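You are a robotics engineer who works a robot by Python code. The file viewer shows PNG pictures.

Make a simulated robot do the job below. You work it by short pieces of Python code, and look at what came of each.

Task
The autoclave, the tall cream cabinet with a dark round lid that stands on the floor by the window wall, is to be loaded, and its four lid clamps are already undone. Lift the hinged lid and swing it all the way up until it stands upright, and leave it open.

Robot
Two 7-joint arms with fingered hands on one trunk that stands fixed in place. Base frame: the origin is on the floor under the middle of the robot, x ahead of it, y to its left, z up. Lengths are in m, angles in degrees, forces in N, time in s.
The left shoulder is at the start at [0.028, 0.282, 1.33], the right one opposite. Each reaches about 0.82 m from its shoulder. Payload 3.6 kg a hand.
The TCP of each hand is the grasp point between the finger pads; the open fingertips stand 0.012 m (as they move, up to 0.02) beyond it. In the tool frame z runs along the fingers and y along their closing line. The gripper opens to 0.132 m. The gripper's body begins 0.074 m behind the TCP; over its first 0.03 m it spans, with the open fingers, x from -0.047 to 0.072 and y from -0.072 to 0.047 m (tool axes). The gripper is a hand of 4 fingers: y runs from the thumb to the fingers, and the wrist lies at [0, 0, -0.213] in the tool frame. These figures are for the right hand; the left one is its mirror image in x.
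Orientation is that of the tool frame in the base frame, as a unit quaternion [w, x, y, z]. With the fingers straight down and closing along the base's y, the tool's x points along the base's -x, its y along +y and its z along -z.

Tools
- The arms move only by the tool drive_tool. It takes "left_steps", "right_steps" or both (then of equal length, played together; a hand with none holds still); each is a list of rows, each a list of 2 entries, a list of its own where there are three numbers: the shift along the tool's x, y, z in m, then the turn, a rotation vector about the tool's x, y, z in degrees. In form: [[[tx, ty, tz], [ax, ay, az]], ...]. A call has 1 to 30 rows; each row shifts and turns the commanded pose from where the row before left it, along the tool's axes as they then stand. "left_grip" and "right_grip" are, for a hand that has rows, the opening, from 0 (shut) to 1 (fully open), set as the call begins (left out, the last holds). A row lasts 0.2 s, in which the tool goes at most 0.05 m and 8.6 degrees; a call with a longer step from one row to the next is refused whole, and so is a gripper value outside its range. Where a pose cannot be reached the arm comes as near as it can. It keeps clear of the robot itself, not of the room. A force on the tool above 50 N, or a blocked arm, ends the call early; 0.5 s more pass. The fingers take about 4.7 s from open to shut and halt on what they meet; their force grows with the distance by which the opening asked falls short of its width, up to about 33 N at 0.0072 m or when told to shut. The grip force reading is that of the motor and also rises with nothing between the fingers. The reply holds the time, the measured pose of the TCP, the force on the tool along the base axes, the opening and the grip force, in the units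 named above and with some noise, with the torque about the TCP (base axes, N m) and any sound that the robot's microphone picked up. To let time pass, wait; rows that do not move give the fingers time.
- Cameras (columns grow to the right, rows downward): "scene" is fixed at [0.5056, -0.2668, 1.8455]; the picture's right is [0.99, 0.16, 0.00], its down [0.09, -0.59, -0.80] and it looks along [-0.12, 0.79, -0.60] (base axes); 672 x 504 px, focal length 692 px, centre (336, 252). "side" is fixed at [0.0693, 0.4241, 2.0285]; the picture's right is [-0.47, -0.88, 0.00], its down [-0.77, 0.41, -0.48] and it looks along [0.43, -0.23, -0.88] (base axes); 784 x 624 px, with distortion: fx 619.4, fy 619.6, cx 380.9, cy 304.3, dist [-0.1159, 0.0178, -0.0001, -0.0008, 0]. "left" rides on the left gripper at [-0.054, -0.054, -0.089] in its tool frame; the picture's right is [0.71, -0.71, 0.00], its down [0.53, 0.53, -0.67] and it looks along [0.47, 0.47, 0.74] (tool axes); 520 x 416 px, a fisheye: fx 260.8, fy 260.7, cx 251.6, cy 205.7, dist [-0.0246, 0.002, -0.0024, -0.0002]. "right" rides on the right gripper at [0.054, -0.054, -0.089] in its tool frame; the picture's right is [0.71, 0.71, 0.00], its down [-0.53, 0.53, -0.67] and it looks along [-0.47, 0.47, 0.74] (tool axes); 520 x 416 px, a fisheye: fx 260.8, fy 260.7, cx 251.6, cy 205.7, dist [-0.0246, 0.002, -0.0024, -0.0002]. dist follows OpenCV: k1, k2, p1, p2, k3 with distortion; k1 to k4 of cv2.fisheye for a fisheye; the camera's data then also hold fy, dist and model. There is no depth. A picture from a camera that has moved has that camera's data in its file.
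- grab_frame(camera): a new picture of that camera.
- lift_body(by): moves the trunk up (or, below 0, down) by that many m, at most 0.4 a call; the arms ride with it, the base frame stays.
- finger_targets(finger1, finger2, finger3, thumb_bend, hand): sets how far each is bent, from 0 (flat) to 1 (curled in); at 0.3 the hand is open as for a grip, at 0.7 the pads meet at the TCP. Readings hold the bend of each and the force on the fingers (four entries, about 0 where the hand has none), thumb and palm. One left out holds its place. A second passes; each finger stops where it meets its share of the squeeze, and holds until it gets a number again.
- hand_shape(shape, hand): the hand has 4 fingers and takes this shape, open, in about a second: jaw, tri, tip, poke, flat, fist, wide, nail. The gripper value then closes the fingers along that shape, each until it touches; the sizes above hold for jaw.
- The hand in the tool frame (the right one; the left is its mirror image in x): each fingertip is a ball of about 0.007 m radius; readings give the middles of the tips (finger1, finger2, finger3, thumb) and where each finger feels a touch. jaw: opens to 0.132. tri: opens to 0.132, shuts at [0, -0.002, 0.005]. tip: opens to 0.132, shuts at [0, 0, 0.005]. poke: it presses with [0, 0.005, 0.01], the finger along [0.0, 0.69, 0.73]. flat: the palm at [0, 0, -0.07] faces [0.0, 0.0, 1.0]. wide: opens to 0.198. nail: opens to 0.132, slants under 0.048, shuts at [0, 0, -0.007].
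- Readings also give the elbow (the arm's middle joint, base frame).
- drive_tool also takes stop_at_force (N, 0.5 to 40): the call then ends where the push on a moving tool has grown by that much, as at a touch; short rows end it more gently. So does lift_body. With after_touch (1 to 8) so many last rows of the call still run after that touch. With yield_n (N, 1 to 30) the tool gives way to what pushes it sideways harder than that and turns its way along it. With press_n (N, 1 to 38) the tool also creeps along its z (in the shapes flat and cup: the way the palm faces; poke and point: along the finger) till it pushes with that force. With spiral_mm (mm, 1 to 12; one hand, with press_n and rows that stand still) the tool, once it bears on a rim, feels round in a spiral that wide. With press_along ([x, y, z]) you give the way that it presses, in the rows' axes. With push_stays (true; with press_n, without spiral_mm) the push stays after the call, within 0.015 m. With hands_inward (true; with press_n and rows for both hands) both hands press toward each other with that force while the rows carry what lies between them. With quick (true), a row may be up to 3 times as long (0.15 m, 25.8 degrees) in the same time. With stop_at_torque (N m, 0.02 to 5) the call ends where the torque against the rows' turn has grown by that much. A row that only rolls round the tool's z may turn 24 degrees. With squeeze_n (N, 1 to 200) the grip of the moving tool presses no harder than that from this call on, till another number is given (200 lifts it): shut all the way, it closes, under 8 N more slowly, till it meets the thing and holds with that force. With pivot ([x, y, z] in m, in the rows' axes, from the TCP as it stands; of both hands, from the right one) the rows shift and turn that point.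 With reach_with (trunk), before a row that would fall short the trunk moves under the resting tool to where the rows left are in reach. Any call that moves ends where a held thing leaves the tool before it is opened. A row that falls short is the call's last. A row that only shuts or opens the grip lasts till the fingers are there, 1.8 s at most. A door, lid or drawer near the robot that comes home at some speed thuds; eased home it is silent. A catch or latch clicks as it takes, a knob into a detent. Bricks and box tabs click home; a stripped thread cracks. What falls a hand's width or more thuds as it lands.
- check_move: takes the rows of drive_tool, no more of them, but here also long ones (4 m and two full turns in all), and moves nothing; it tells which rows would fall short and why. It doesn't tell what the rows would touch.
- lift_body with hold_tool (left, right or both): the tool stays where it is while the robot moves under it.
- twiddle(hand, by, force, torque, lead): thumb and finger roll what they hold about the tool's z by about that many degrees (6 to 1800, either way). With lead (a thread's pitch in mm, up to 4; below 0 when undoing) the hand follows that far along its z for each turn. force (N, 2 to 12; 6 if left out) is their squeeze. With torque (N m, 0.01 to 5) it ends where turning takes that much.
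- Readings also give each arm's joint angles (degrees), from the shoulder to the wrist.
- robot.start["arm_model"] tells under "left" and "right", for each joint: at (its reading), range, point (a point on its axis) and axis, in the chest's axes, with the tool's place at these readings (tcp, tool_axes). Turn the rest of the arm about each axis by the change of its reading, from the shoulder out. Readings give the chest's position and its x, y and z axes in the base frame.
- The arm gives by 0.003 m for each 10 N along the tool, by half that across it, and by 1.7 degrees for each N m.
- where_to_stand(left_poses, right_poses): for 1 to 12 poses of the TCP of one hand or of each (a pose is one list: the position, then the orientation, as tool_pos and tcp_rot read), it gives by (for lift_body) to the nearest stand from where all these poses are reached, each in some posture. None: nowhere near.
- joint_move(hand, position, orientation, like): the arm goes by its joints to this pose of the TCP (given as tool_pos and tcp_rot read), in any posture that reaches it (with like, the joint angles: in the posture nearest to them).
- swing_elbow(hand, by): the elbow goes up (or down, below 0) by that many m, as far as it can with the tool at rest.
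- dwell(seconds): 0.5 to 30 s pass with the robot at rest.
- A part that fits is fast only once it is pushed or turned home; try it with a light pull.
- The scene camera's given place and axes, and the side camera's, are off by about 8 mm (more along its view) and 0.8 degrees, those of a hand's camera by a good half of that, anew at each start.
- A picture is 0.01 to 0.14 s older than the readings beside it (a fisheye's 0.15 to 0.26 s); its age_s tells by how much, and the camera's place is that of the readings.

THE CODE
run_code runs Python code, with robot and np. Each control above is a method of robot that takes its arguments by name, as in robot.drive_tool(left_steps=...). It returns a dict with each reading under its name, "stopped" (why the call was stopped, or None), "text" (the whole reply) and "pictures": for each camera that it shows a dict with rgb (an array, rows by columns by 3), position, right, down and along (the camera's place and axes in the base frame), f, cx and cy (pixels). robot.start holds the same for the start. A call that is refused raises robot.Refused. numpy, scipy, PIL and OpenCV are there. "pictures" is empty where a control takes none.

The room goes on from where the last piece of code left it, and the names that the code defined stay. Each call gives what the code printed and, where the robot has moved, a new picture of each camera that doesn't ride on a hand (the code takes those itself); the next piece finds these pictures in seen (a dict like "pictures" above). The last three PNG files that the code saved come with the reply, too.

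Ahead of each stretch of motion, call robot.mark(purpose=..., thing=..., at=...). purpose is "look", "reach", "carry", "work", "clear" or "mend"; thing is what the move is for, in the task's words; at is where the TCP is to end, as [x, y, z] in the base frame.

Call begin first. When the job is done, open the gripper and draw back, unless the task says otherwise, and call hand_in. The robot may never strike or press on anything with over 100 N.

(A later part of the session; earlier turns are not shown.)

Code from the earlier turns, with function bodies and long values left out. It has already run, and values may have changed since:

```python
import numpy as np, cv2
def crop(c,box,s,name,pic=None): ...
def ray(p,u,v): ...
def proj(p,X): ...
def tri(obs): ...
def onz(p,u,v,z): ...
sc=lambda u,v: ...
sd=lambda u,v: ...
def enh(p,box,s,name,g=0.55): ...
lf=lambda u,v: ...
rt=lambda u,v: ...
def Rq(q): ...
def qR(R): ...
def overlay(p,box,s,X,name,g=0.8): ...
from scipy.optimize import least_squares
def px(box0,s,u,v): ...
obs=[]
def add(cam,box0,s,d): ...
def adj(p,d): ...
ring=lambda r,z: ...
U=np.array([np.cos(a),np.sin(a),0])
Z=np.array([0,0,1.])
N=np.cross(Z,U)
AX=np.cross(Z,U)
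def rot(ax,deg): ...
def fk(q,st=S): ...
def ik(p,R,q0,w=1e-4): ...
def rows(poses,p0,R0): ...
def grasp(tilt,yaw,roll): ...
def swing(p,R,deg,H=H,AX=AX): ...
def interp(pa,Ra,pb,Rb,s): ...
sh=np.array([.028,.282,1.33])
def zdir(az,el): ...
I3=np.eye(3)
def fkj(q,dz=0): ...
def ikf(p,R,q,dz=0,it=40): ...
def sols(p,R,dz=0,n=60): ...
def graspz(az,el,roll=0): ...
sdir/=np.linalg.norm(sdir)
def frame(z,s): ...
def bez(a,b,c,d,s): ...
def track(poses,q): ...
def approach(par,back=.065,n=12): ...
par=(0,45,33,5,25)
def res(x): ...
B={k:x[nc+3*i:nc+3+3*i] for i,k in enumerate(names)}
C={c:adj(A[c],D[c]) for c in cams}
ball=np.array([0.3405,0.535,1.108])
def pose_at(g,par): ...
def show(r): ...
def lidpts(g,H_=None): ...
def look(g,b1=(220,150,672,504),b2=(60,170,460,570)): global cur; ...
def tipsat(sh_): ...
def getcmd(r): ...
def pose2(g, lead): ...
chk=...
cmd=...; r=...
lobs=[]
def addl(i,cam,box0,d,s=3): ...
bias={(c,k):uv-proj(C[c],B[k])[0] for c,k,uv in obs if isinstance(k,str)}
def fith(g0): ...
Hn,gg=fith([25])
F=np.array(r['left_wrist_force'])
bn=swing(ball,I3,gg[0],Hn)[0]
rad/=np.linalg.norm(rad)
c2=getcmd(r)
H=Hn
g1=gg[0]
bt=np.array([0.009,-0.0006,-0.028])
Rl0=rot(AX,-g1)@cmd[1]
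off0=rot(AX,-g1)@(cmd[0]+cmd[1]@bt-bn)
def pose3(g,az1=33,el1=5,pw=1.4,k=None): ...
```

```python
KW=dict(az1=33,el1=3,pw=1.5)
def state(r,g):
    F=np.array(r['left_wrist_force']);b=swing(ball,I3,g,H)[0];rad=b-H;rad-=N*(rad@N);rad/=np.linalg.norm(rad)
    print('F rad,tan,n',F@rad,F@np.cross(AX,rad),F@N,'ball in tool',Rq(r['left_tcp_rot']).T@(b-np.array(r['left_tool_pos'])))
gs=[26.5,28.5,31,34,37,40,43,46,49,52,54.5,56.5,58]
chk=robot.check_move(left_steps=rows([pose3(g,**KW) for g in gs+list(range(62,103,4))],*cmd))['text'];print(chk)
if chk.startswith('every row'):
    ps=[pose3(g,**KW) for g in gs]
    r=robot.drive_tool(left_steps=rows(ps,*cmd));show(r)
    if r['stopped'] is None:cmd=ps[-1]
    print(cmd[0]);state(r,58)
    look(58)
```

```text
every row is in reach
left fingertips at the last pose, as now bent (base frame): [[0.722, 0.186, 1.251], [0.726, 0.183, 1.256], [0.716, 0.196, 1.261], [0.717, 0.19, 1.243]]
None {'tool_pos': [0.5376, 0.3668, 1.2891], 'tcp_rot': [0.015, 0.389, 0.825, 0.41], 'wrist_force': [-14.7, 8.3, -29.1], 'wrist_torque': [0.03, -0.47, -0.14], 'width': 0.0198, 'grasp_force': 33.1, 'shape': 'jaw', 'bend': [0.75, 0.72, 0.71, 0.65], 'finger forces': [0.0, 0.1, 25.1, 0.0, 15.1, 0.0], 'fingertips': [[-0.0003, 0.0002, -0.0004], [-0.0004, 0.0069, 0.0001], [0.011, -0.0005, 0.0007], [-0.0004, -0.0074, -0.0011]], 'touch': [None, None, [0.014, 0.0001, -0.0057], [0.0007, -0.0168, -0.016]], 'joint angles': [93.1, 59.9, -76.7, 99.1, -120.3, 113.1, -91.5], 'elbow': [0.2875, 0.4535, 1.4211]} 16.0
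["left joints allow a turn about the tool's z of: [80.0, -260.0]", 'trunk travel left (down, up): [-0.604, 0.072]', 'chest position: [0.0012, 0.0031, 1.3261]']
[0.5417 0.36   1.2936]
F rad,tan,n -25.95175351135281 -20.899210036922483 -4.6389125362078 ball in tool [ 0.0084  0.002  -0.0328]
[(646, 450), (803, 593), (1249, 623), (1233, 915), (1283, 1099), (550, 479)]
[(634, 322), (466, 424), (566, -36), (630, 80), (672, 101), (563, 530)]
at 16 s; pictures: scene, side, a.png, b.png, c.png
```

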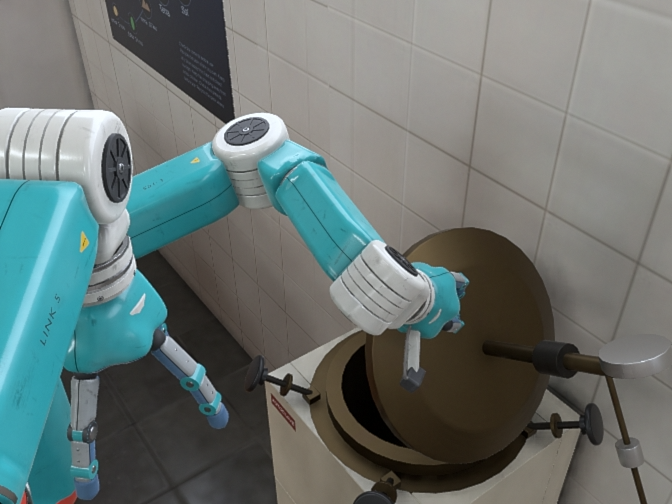

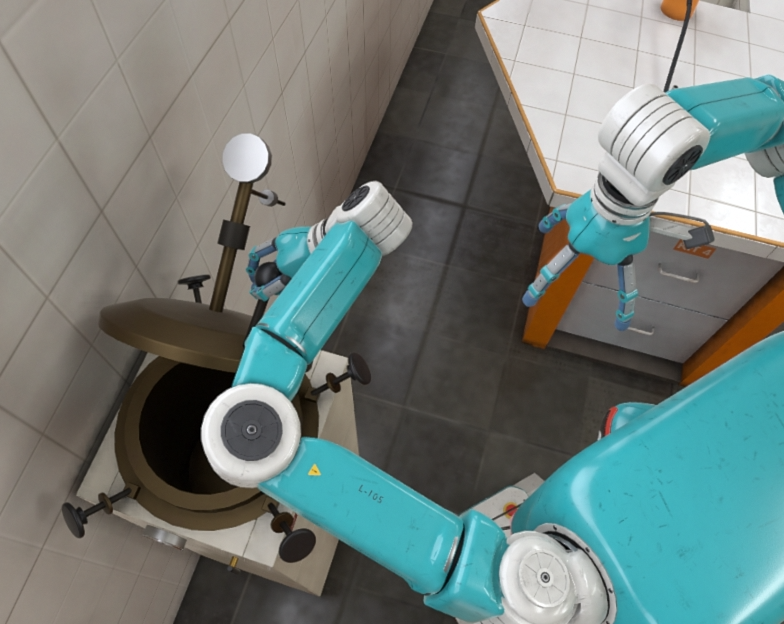

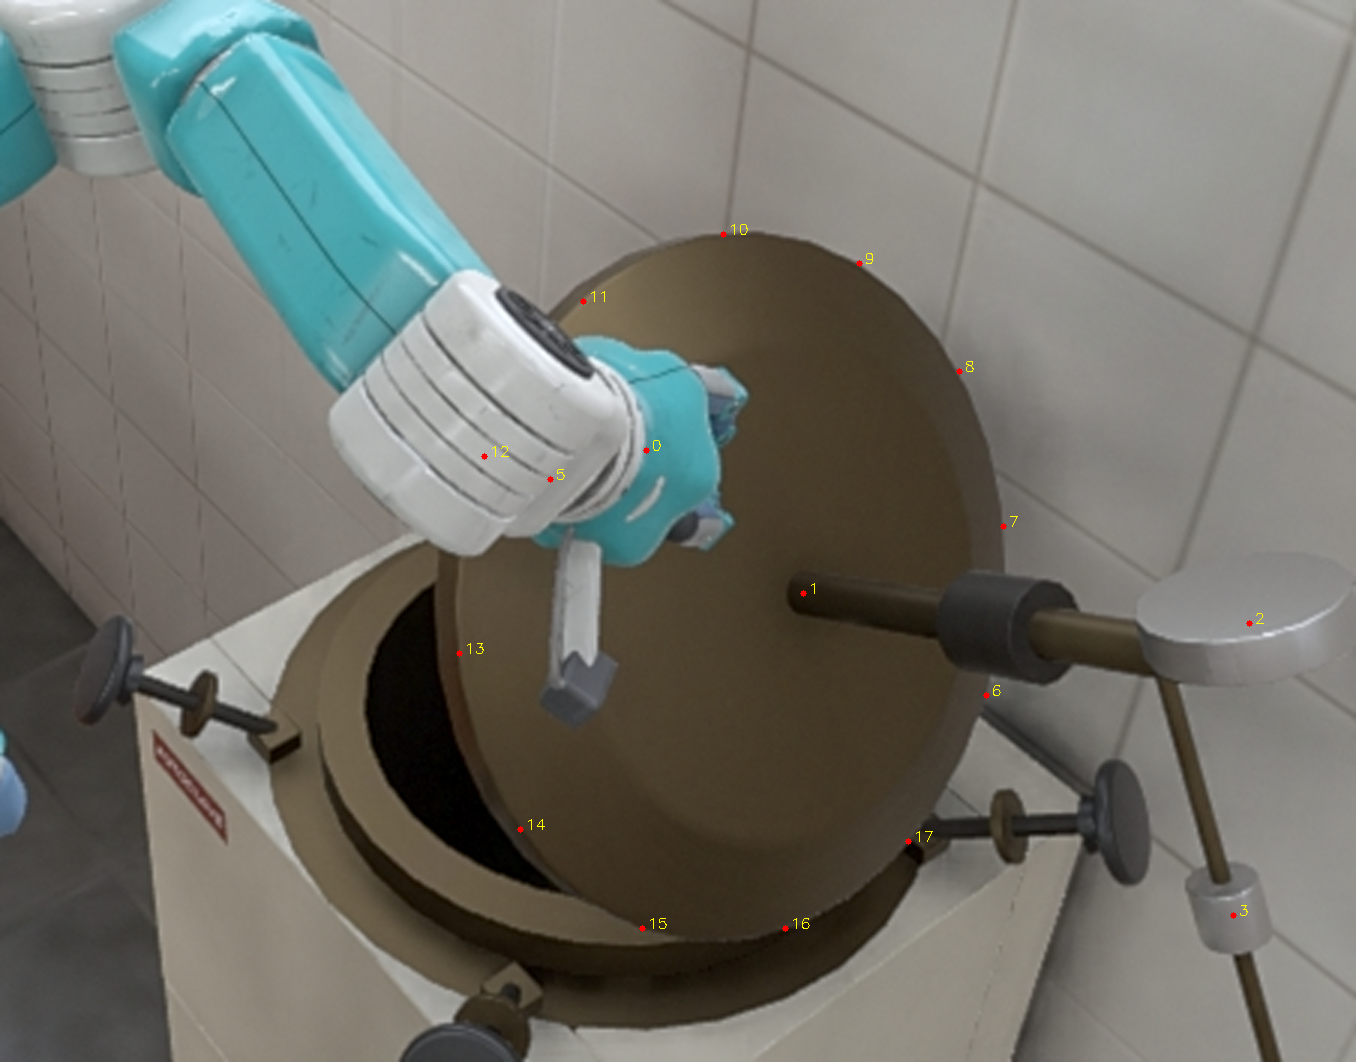

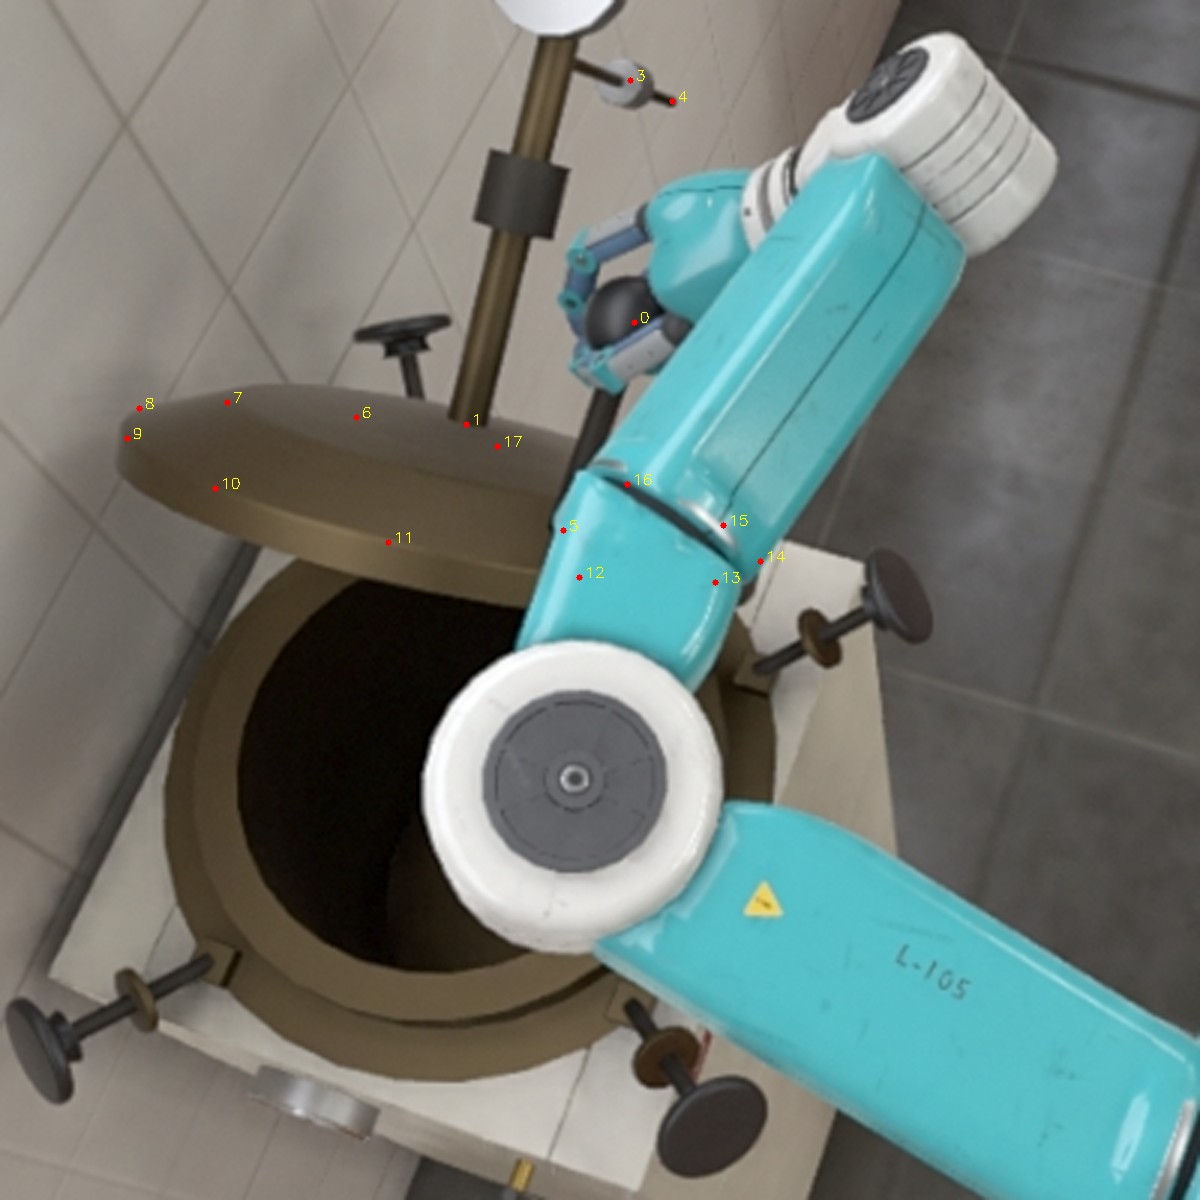

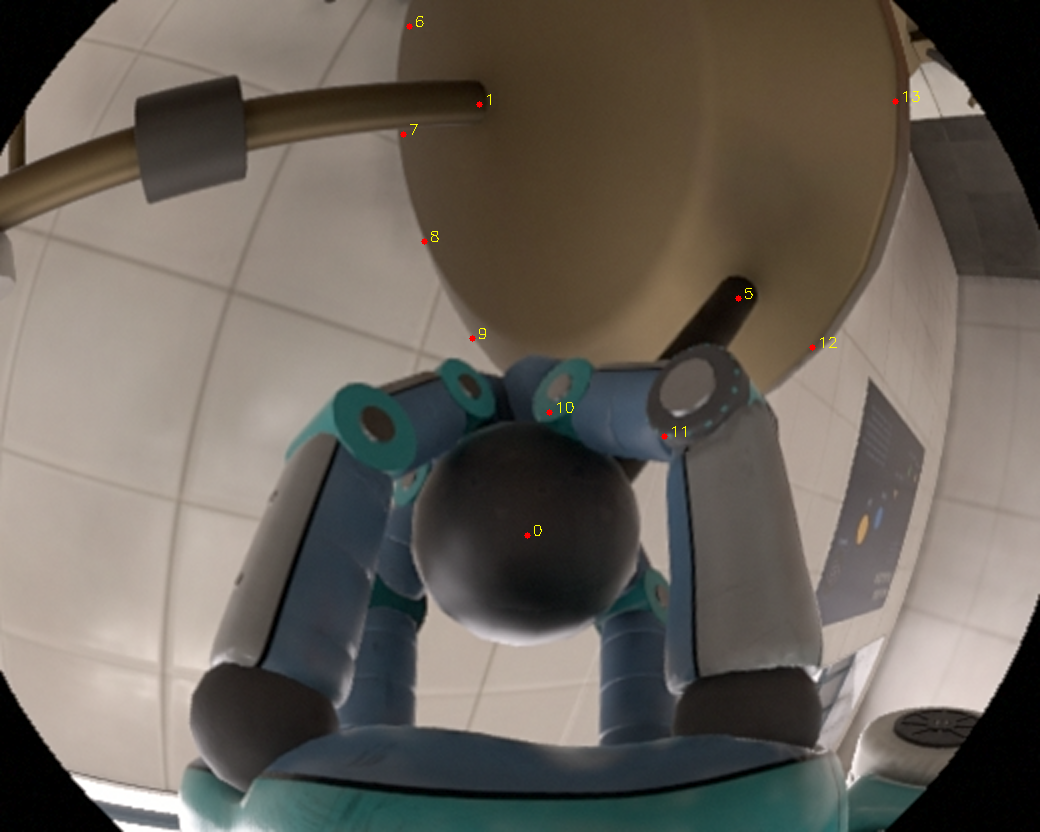

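```python
rad0=ball-H;rad0-=N*(rad0@N);rad0/=np.linalg.norm(rad0)
def pose4(g):
    p,R=pose3(g,**KW);w=np.clip((g-58)/10,0,1)
    return p-0.006*w*(rot(AX,g)@rad0),R
gs=[59.5,61.5,64,67,70,73,76,78.5,80.5,82]
chk=robot.check_move(left_steps=rows([pose4(g) for g in gs+list(range(85,104,3))],*cmd))['text'];print(chk)
if chk.startswith('every row'):
    ps=[pose4(g) for g in gs]
    r=robot.drive_tool(left_steps=rows(ps,*cmd));show(r)
    if r['stopped'] is None:cmd=ps[-1]
    print(cmd[0]);state(r,82)
    look(82,b2=(60,80,500,520))
```

```text
every row is in reach
left fingertips at the last pose, as now bent (base frame): [[0.723, 0.185, 1.242], [0.727, 0.182, 1.248], [0.719, 0.191, 1.249], [0.72, 0.188, 1.236]]
None {'tool_pos': [0.6376, 0.275, 1.2889], 'tcp_rot': [0.007, 0.44, 0.698, 0.565], 'wrist_force': [-11.9, 14.0, -11.1], 'wrist_torque': [-0.06, -0.27, -0.27], 'width': 0.0192, 'grasp_force': 32.7, 'shape': 'jaw', 'bend': [0.75, 0.72, 0.72, 0.65], 'finger forces': [0.2, 0.1, 8.0, 0.0, 9.1, 0.0], 'fingertips': [[0.0003, -0.0004, -0.0001], [-0.0004, 0.0069, 0.0001], [0.0088, -0.0001, -0.0006], [-0.0004, -0.0074, -0.0011]], 'touch': [None, None, [0.0252, -0.0007, -0.0174], [0.0013, -0.0155, -0.0158]], 'joint angles': [105.2, 33.1, -102.9, 72.1, -126.9, 100.8, -98.2], 'elbow': [0.3395, 0.3106, 1.4377]} 18.5
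["left joints allow a turn about the tool's z of: [80.0, -290.0]", 'trunk travel left (down, up): [-0.604, 0.072]', 'chest position: [-0.0014, 0.004, 1.3256]']
[0.6421 0.2656 1.2878]
F rad,tan,n -15.283957476552597 -15.012631543110793 1.3570327946394152 ball in tool [ 0.0045  0.0067 -0.0349]
[(916, 678), (934, 681), (1486, 996), (1315, 1156), (1283, 1281), (739, 578)]
[(746, 362), (522, 565), (675, 182), (688, 360), (707, 426), (644, 567)]
at 18 s; pictures: scene, side, a.png, b.png, c.png
```

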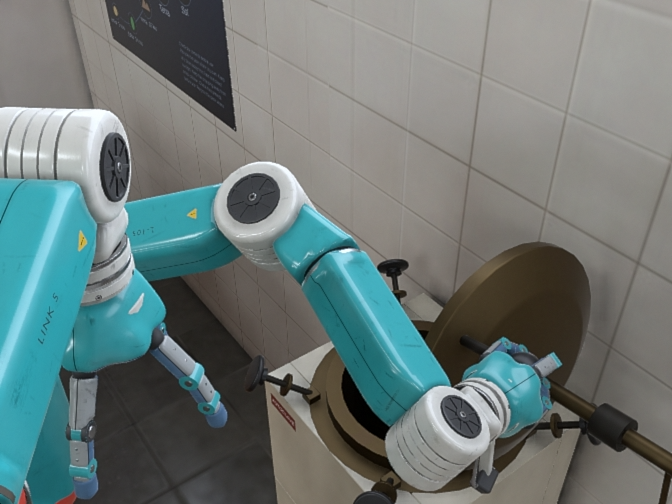

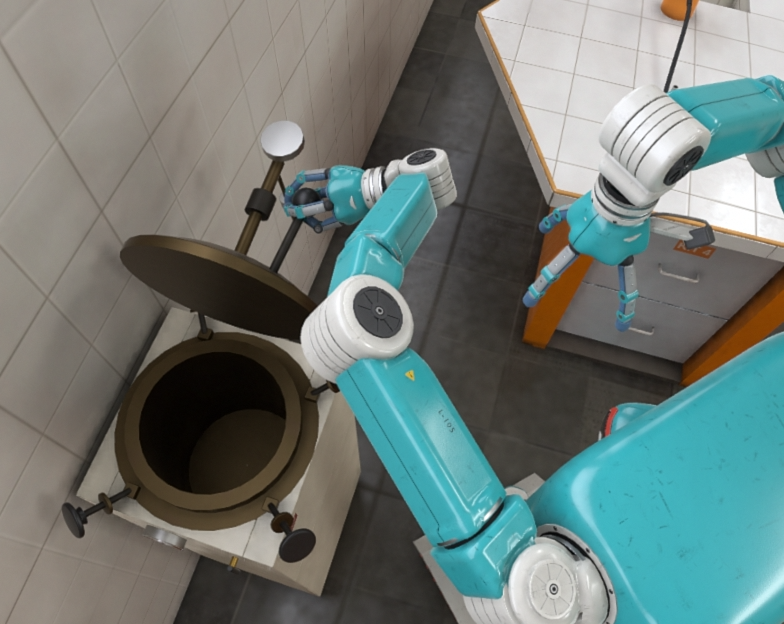

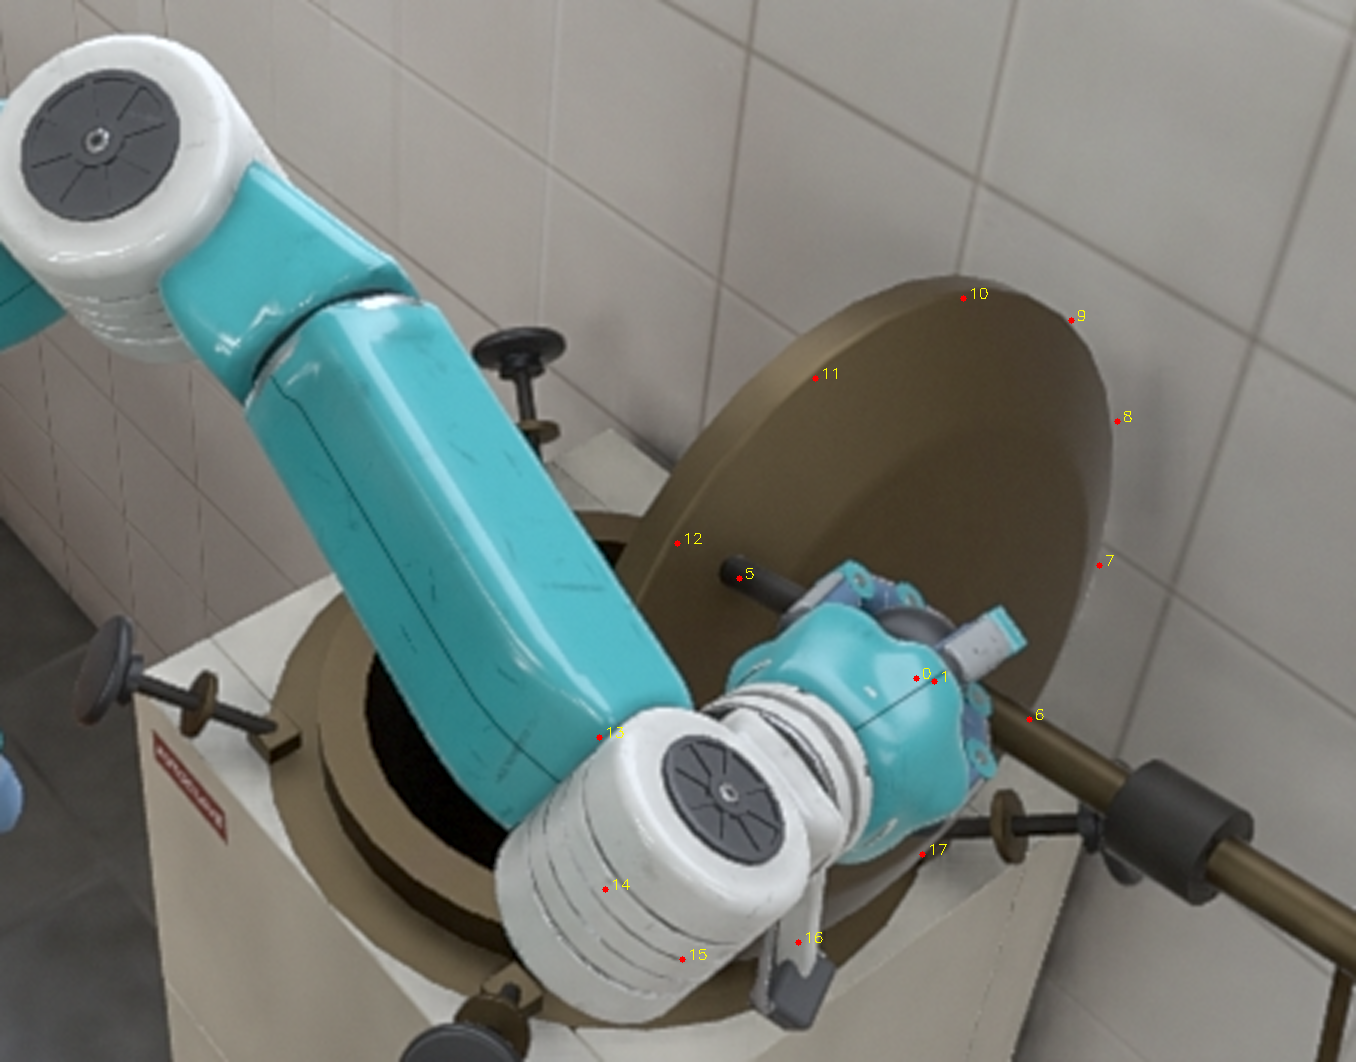

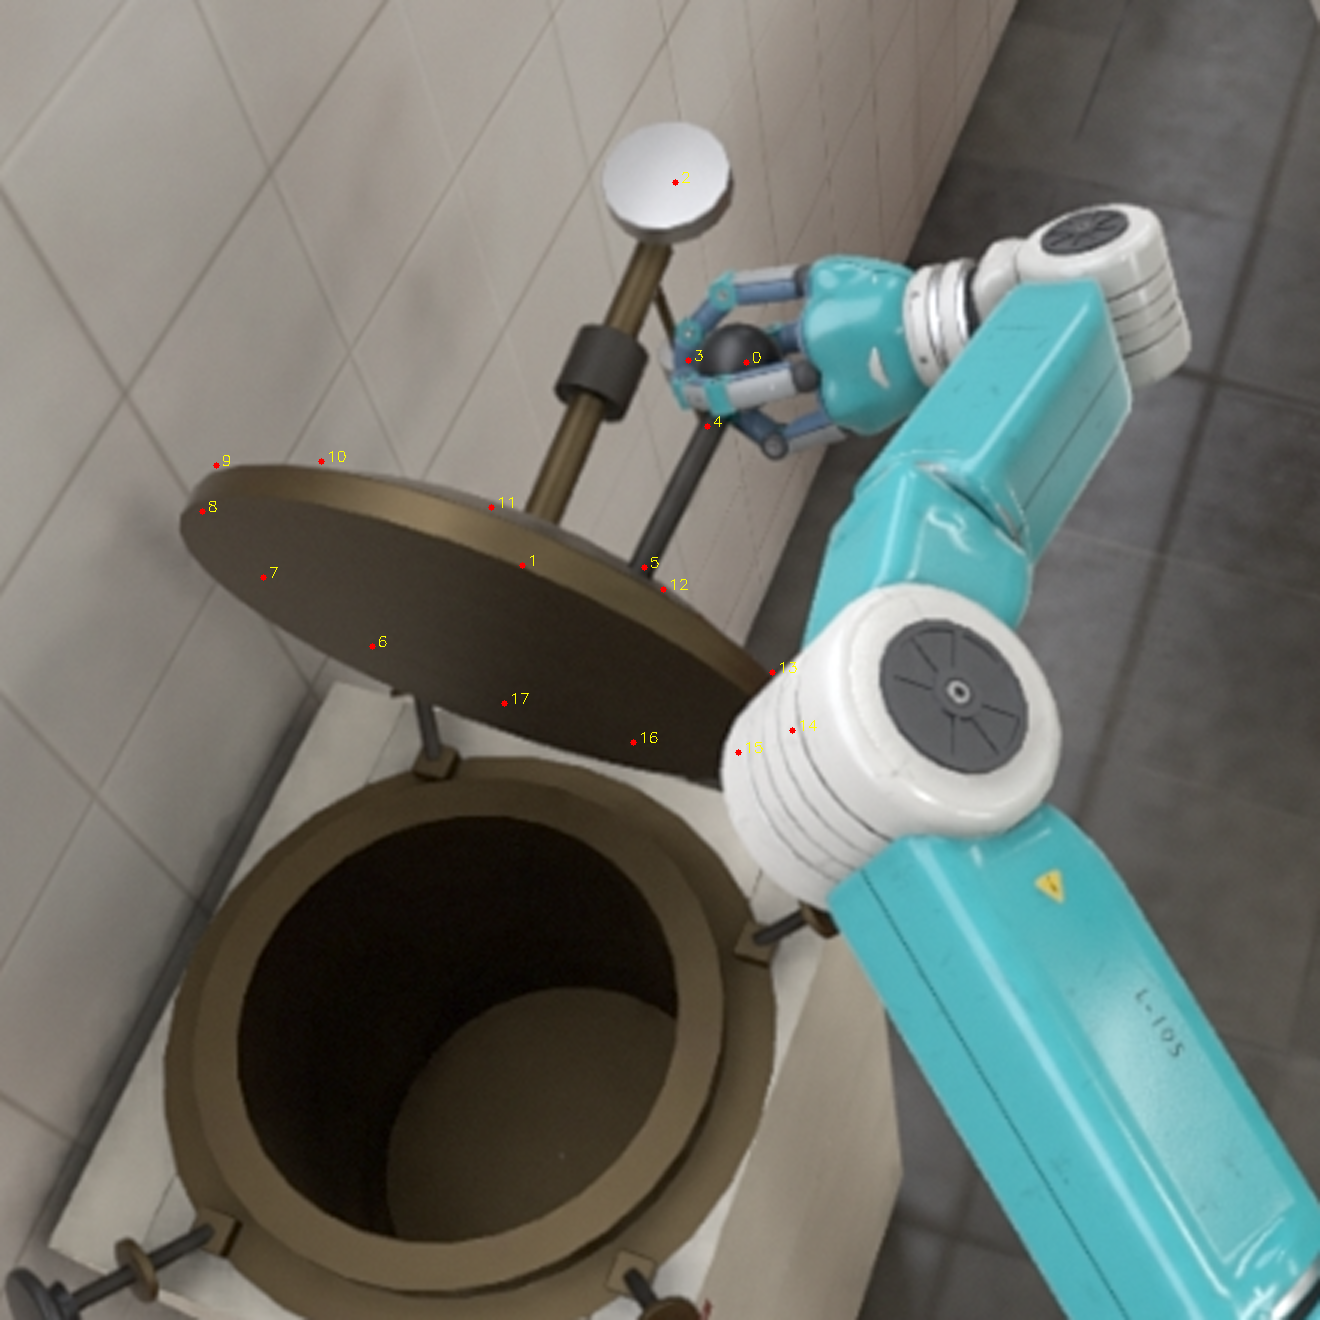

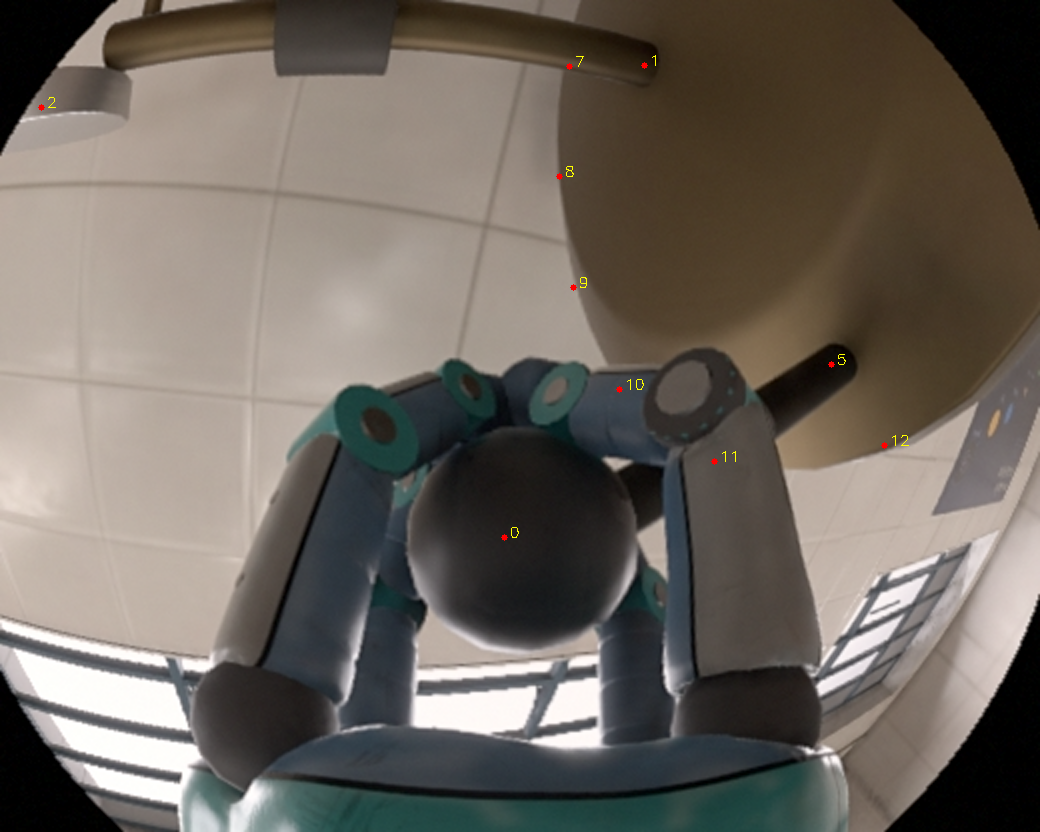

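```python
def pose5(g):
    p,R=pose4(g);w=np.clip((g-82)/6,0,1)
    return p-0.002*w*(rot(AX,g)@rad0)-0.002*w*N,R
gs=[83.5,85,86.5,88,89.5,91,92.5,94,95.5]
ps=[pose5(g) for g in gs]
r=robot.drive_tool(left_steps=rows(ps,*cmd),stop_at_force=13);show(r)
cmd=ps[-1] if r['stopped'] is None else getcmd(r)
gc=min(np.arange(80,100,.25),key=lambda g:np.linalg.norm(pose5(g)[0]-cmd[0]))
gr=min(np.arange(80,100,.25),key=lambda g:np.linalg.norm(pose5(g)[1]-cmd[1]))
print(cmd[0],gc,gr);state(r,gc)
look(90,b2=(60,80,500,520))
```

```text
stopped in row 7 (left hand): the force on the tool changed by as much as was asked; the commanded pose now lies on the row's line, as far along as the tool got {'tool_pos': [0.6716, 0.2482, 1.2813], 'tcp_rot': [0.024, 0.463, 0.643, 0.609], 'wrist_force': [-3.6, 9.5, -8.7], 'wrist_torque': [0.02, -0.16, -0.23], 'width': 0.0191, 'grasp_force': 32.9, 'shape': 'jaw', 'bend': [0.75, 0.72, 0.72, 0.65], 'finger forces': [0.0, 0.0, 7.6, 0.0, 10.2, 0.0], 'fingertips': [[0.0003, -0.0004, -0.0001], [-0.0004, 0.0069, 0.0001], [0.0085, 0.0003, -0.0013], [0.0003, -0.0064, -0.0007]], 'touch': [None, None, [0.0261, -0.0002, -0.0202], [0.0013, -0.0159, -0.0164]], 'joint angles': [104.1, 26.3, -107.0, 64.1, -132.0, 95.2, -101.1], 'elbow': [0.3455, 0.2775, 1.4244]} 21.3
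["left joints allow a turn about the tool's z of: [70.0, -290.0]", 'trunk travel left (down, up): [-0.604, 0.072]', 'chest position: [0.0016, 0.0021, 1.3268]', "stopped in row 7 (left hand): the force on the tool changed by as much as was asked; the commanded pose now lies on the row's line, as far along as the tool got"]
[0.6712 0.2428 1.2784] 88.5 89.75
F rad,tan,n -11.433336146395886 -5.5955392361989365 4.107160237886456 ball in tool [ 0.0074  0.0033 -0.0371]
[(1008, 788), (979, 724), (1534, 1123), (1319, 1224), (1262, 1322), (812, 638)]
[(780, 314), (543, 531), (703, 190), (701, 378), (713, 455), (675, 502)]
at 21 s; pictures: scene, side, a.png, b.png, c.png
```

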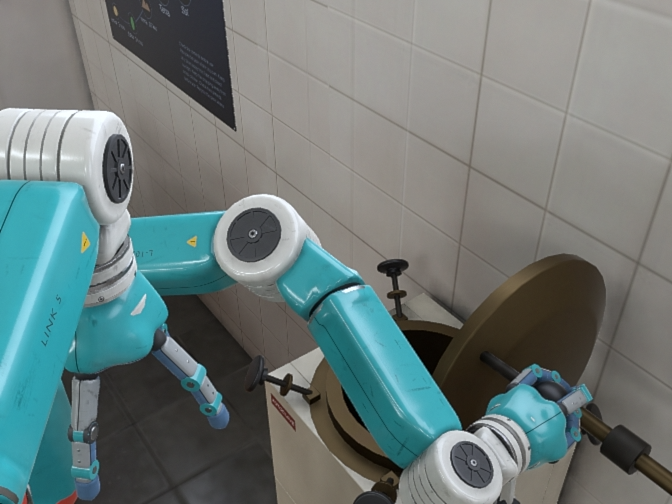

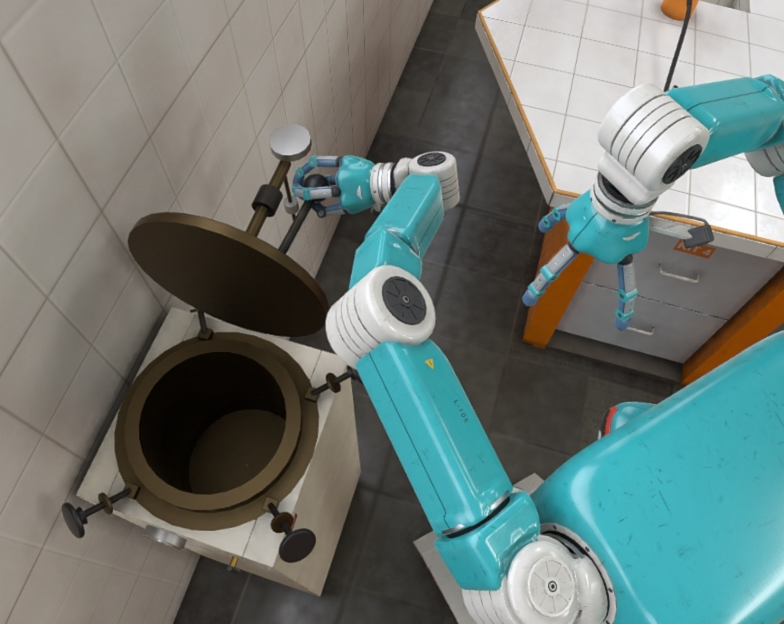

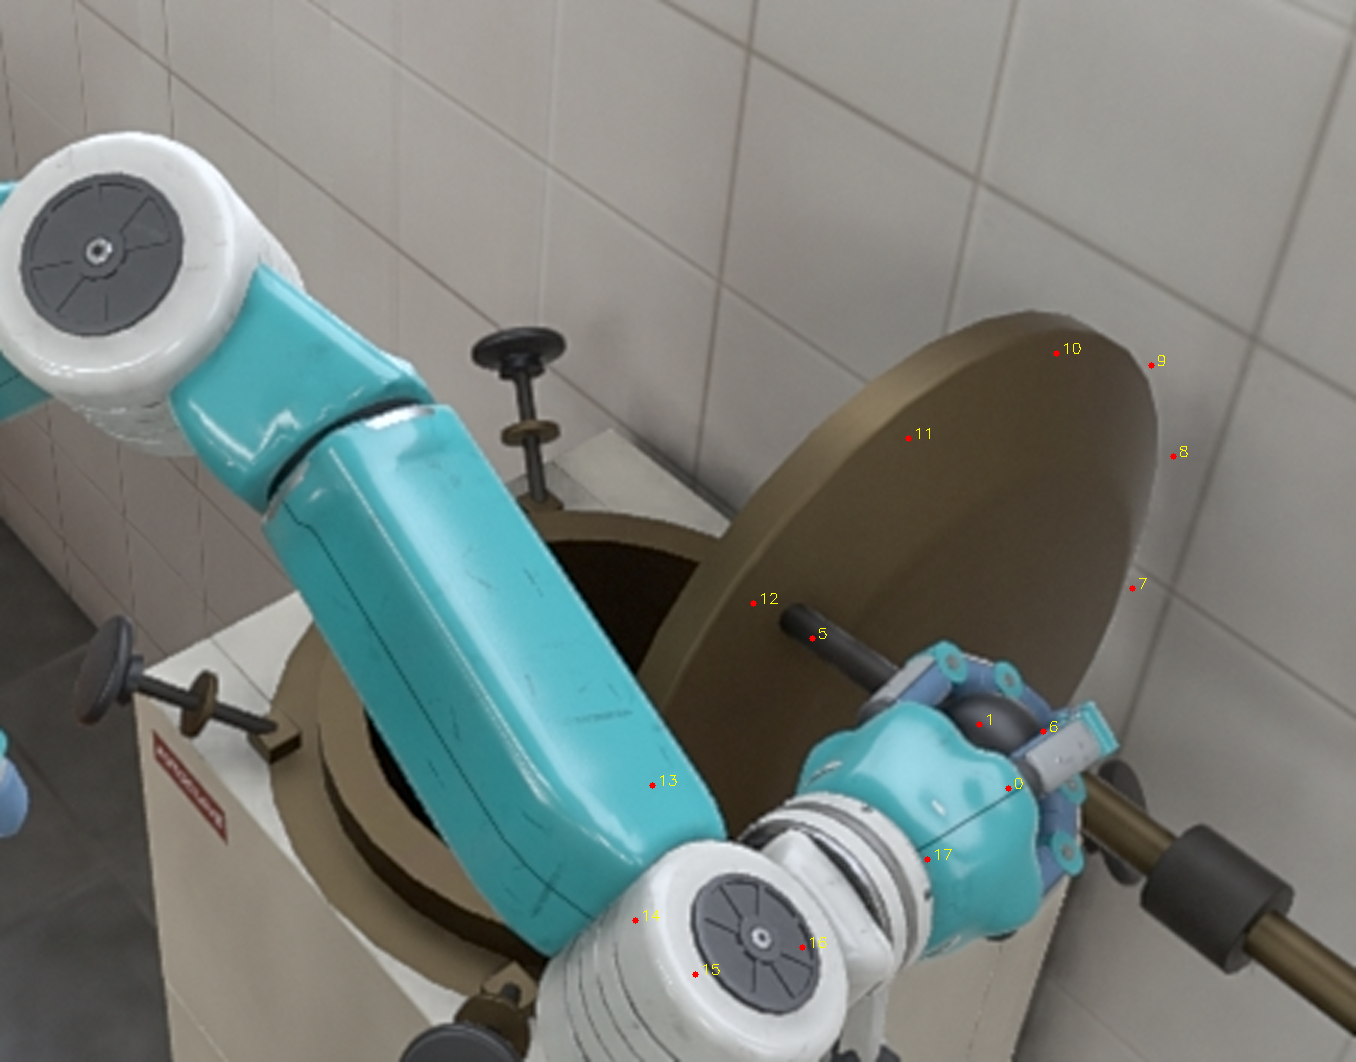

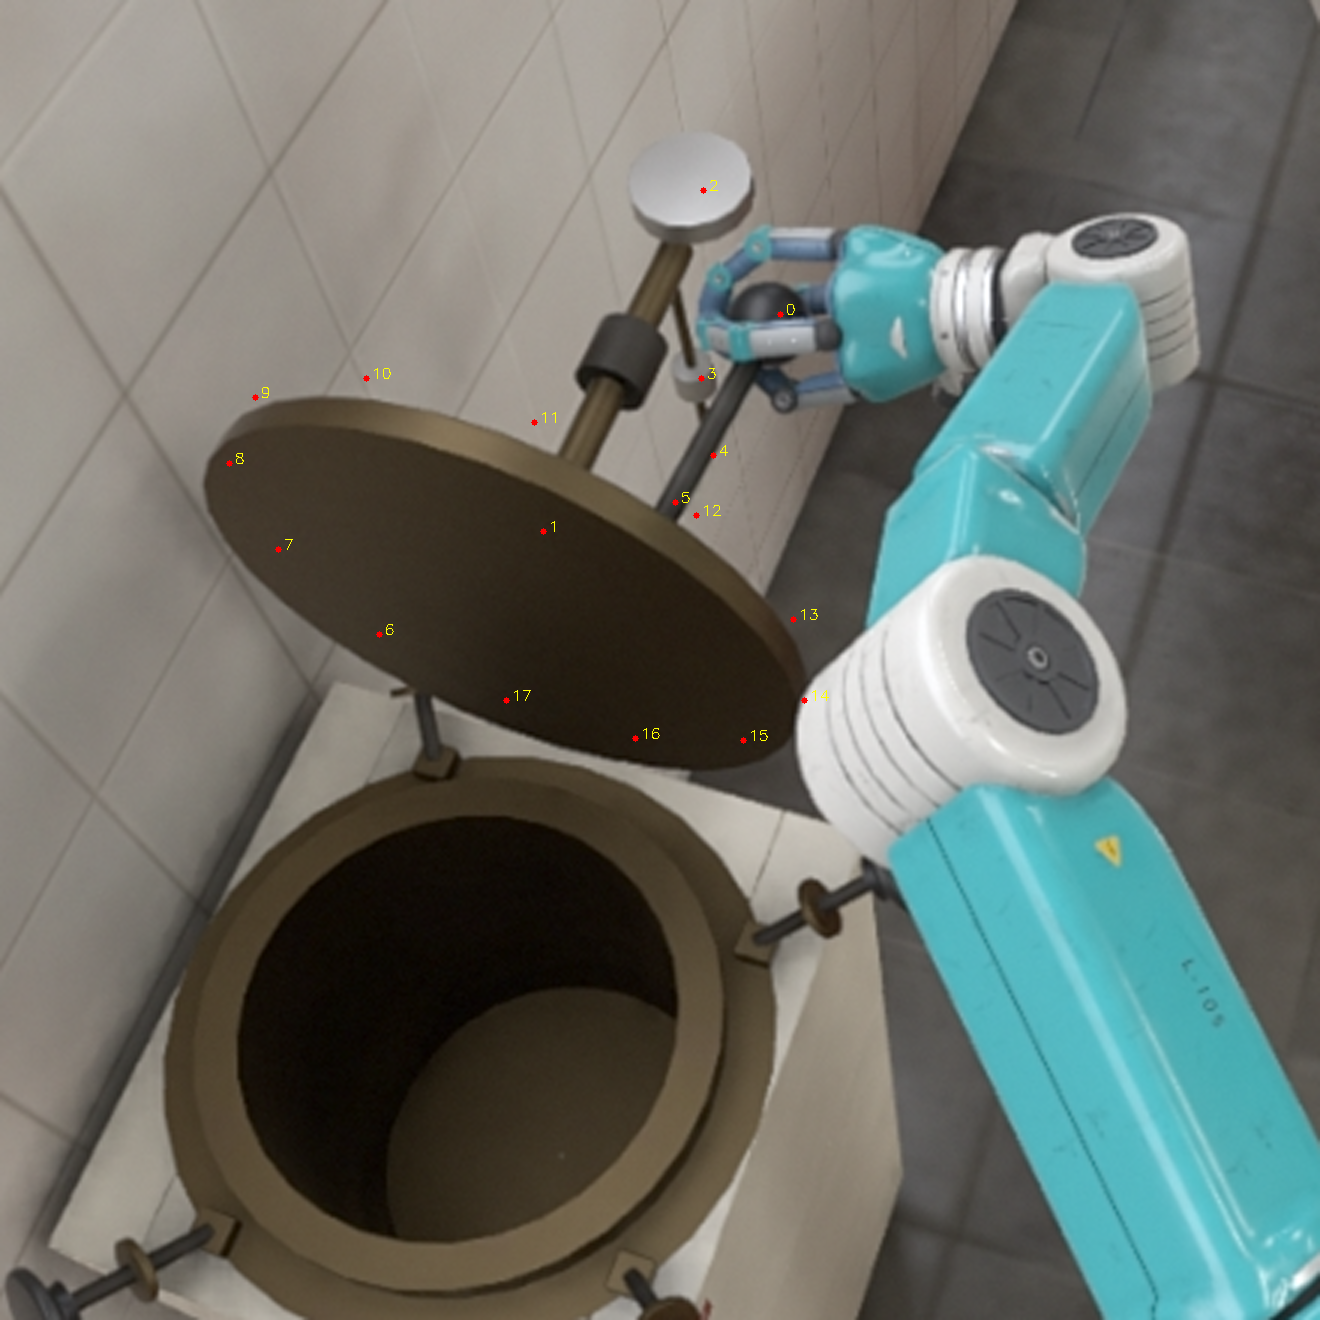

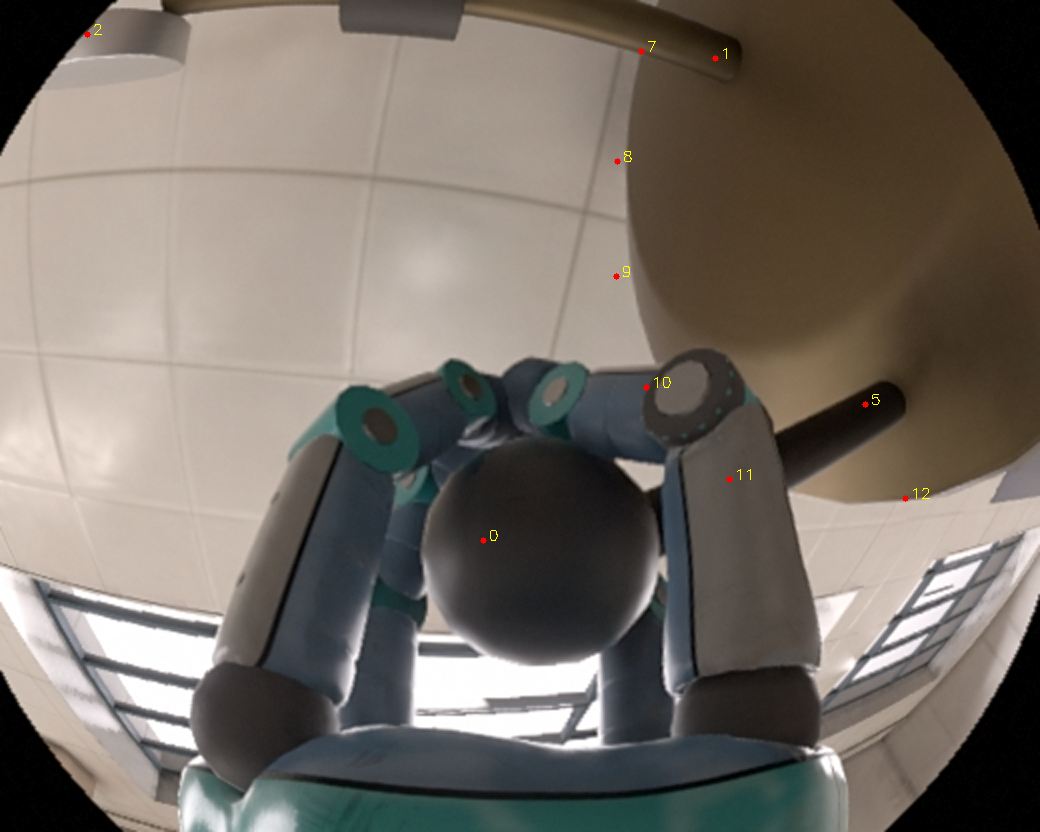

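```python
addl(1,'scene',(220,150),{'weight':(1229,908),'stem base':(800,592)})
addl(1,'side',(60,170),{'weight':(626,84),'rod end':(672,102)})
addl(2,'scene',(220,150),{'stalk':(735,571)})
addl(2,'side',(60,80),{'gauge':(668,182)})
addl(3,'scene',(220,150),{'stalk':(796,620)})
addl(3,'side',(60,80),{'gauge':(691,186),'weight':(694,377),'ball':(768,323)})
Hf,gf=fith([25,58,82,88])
state(r,gf[3])
X=lidpts(gf[3],Hf)
und=Hf+(ring(.17,.968)-Hf)@rot(AX,gf[3]).T
overlay(cur['scene'],(400,220,672,504),4,X,'a.png');overlay(cur['side'],(110,100,400,350),4,np.vstack([X[:6],und]),'b.png')
print(X[:6]);print(cmd[1])
Rc_=cmd[1];print('tool axes in u,n,z',np.array([U,N,Z])@Rc_)
```

```text
[ 0.1843  0.9804 25.3091 57.7811 81.7776 88.4594] 1.4662464043918817
F rad,tan,n -11.429370779819342 -5.603634388299819 4.107160237886456 ball in tool [ 0.0076  0.0032 -0.0371]
[[0.6455 0.2258 1.2974]
 [0.6729 0.3697 1.1658]
 [0.8447 0.1934 1.1931]
 [0.8171 0.2219 1.059 ]
 [0.8188 0.2228 0.9736]
 [0.5853 0.3142 1.2658]]
[[-0.5714  0.5716  0.5889]
 [ 0.6155 -0.1762  0.7682]
 [ 0.5428  0.8014 -0.2511]]
tool axes in u,n,z [[-0.8395  0.5268 -0.1335]
 [ 0.0253  0.2833  0.9587]
 [ 0.5428  0.8014 -0.2511]]
at 21 s; pictures: a.png, b.png
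```

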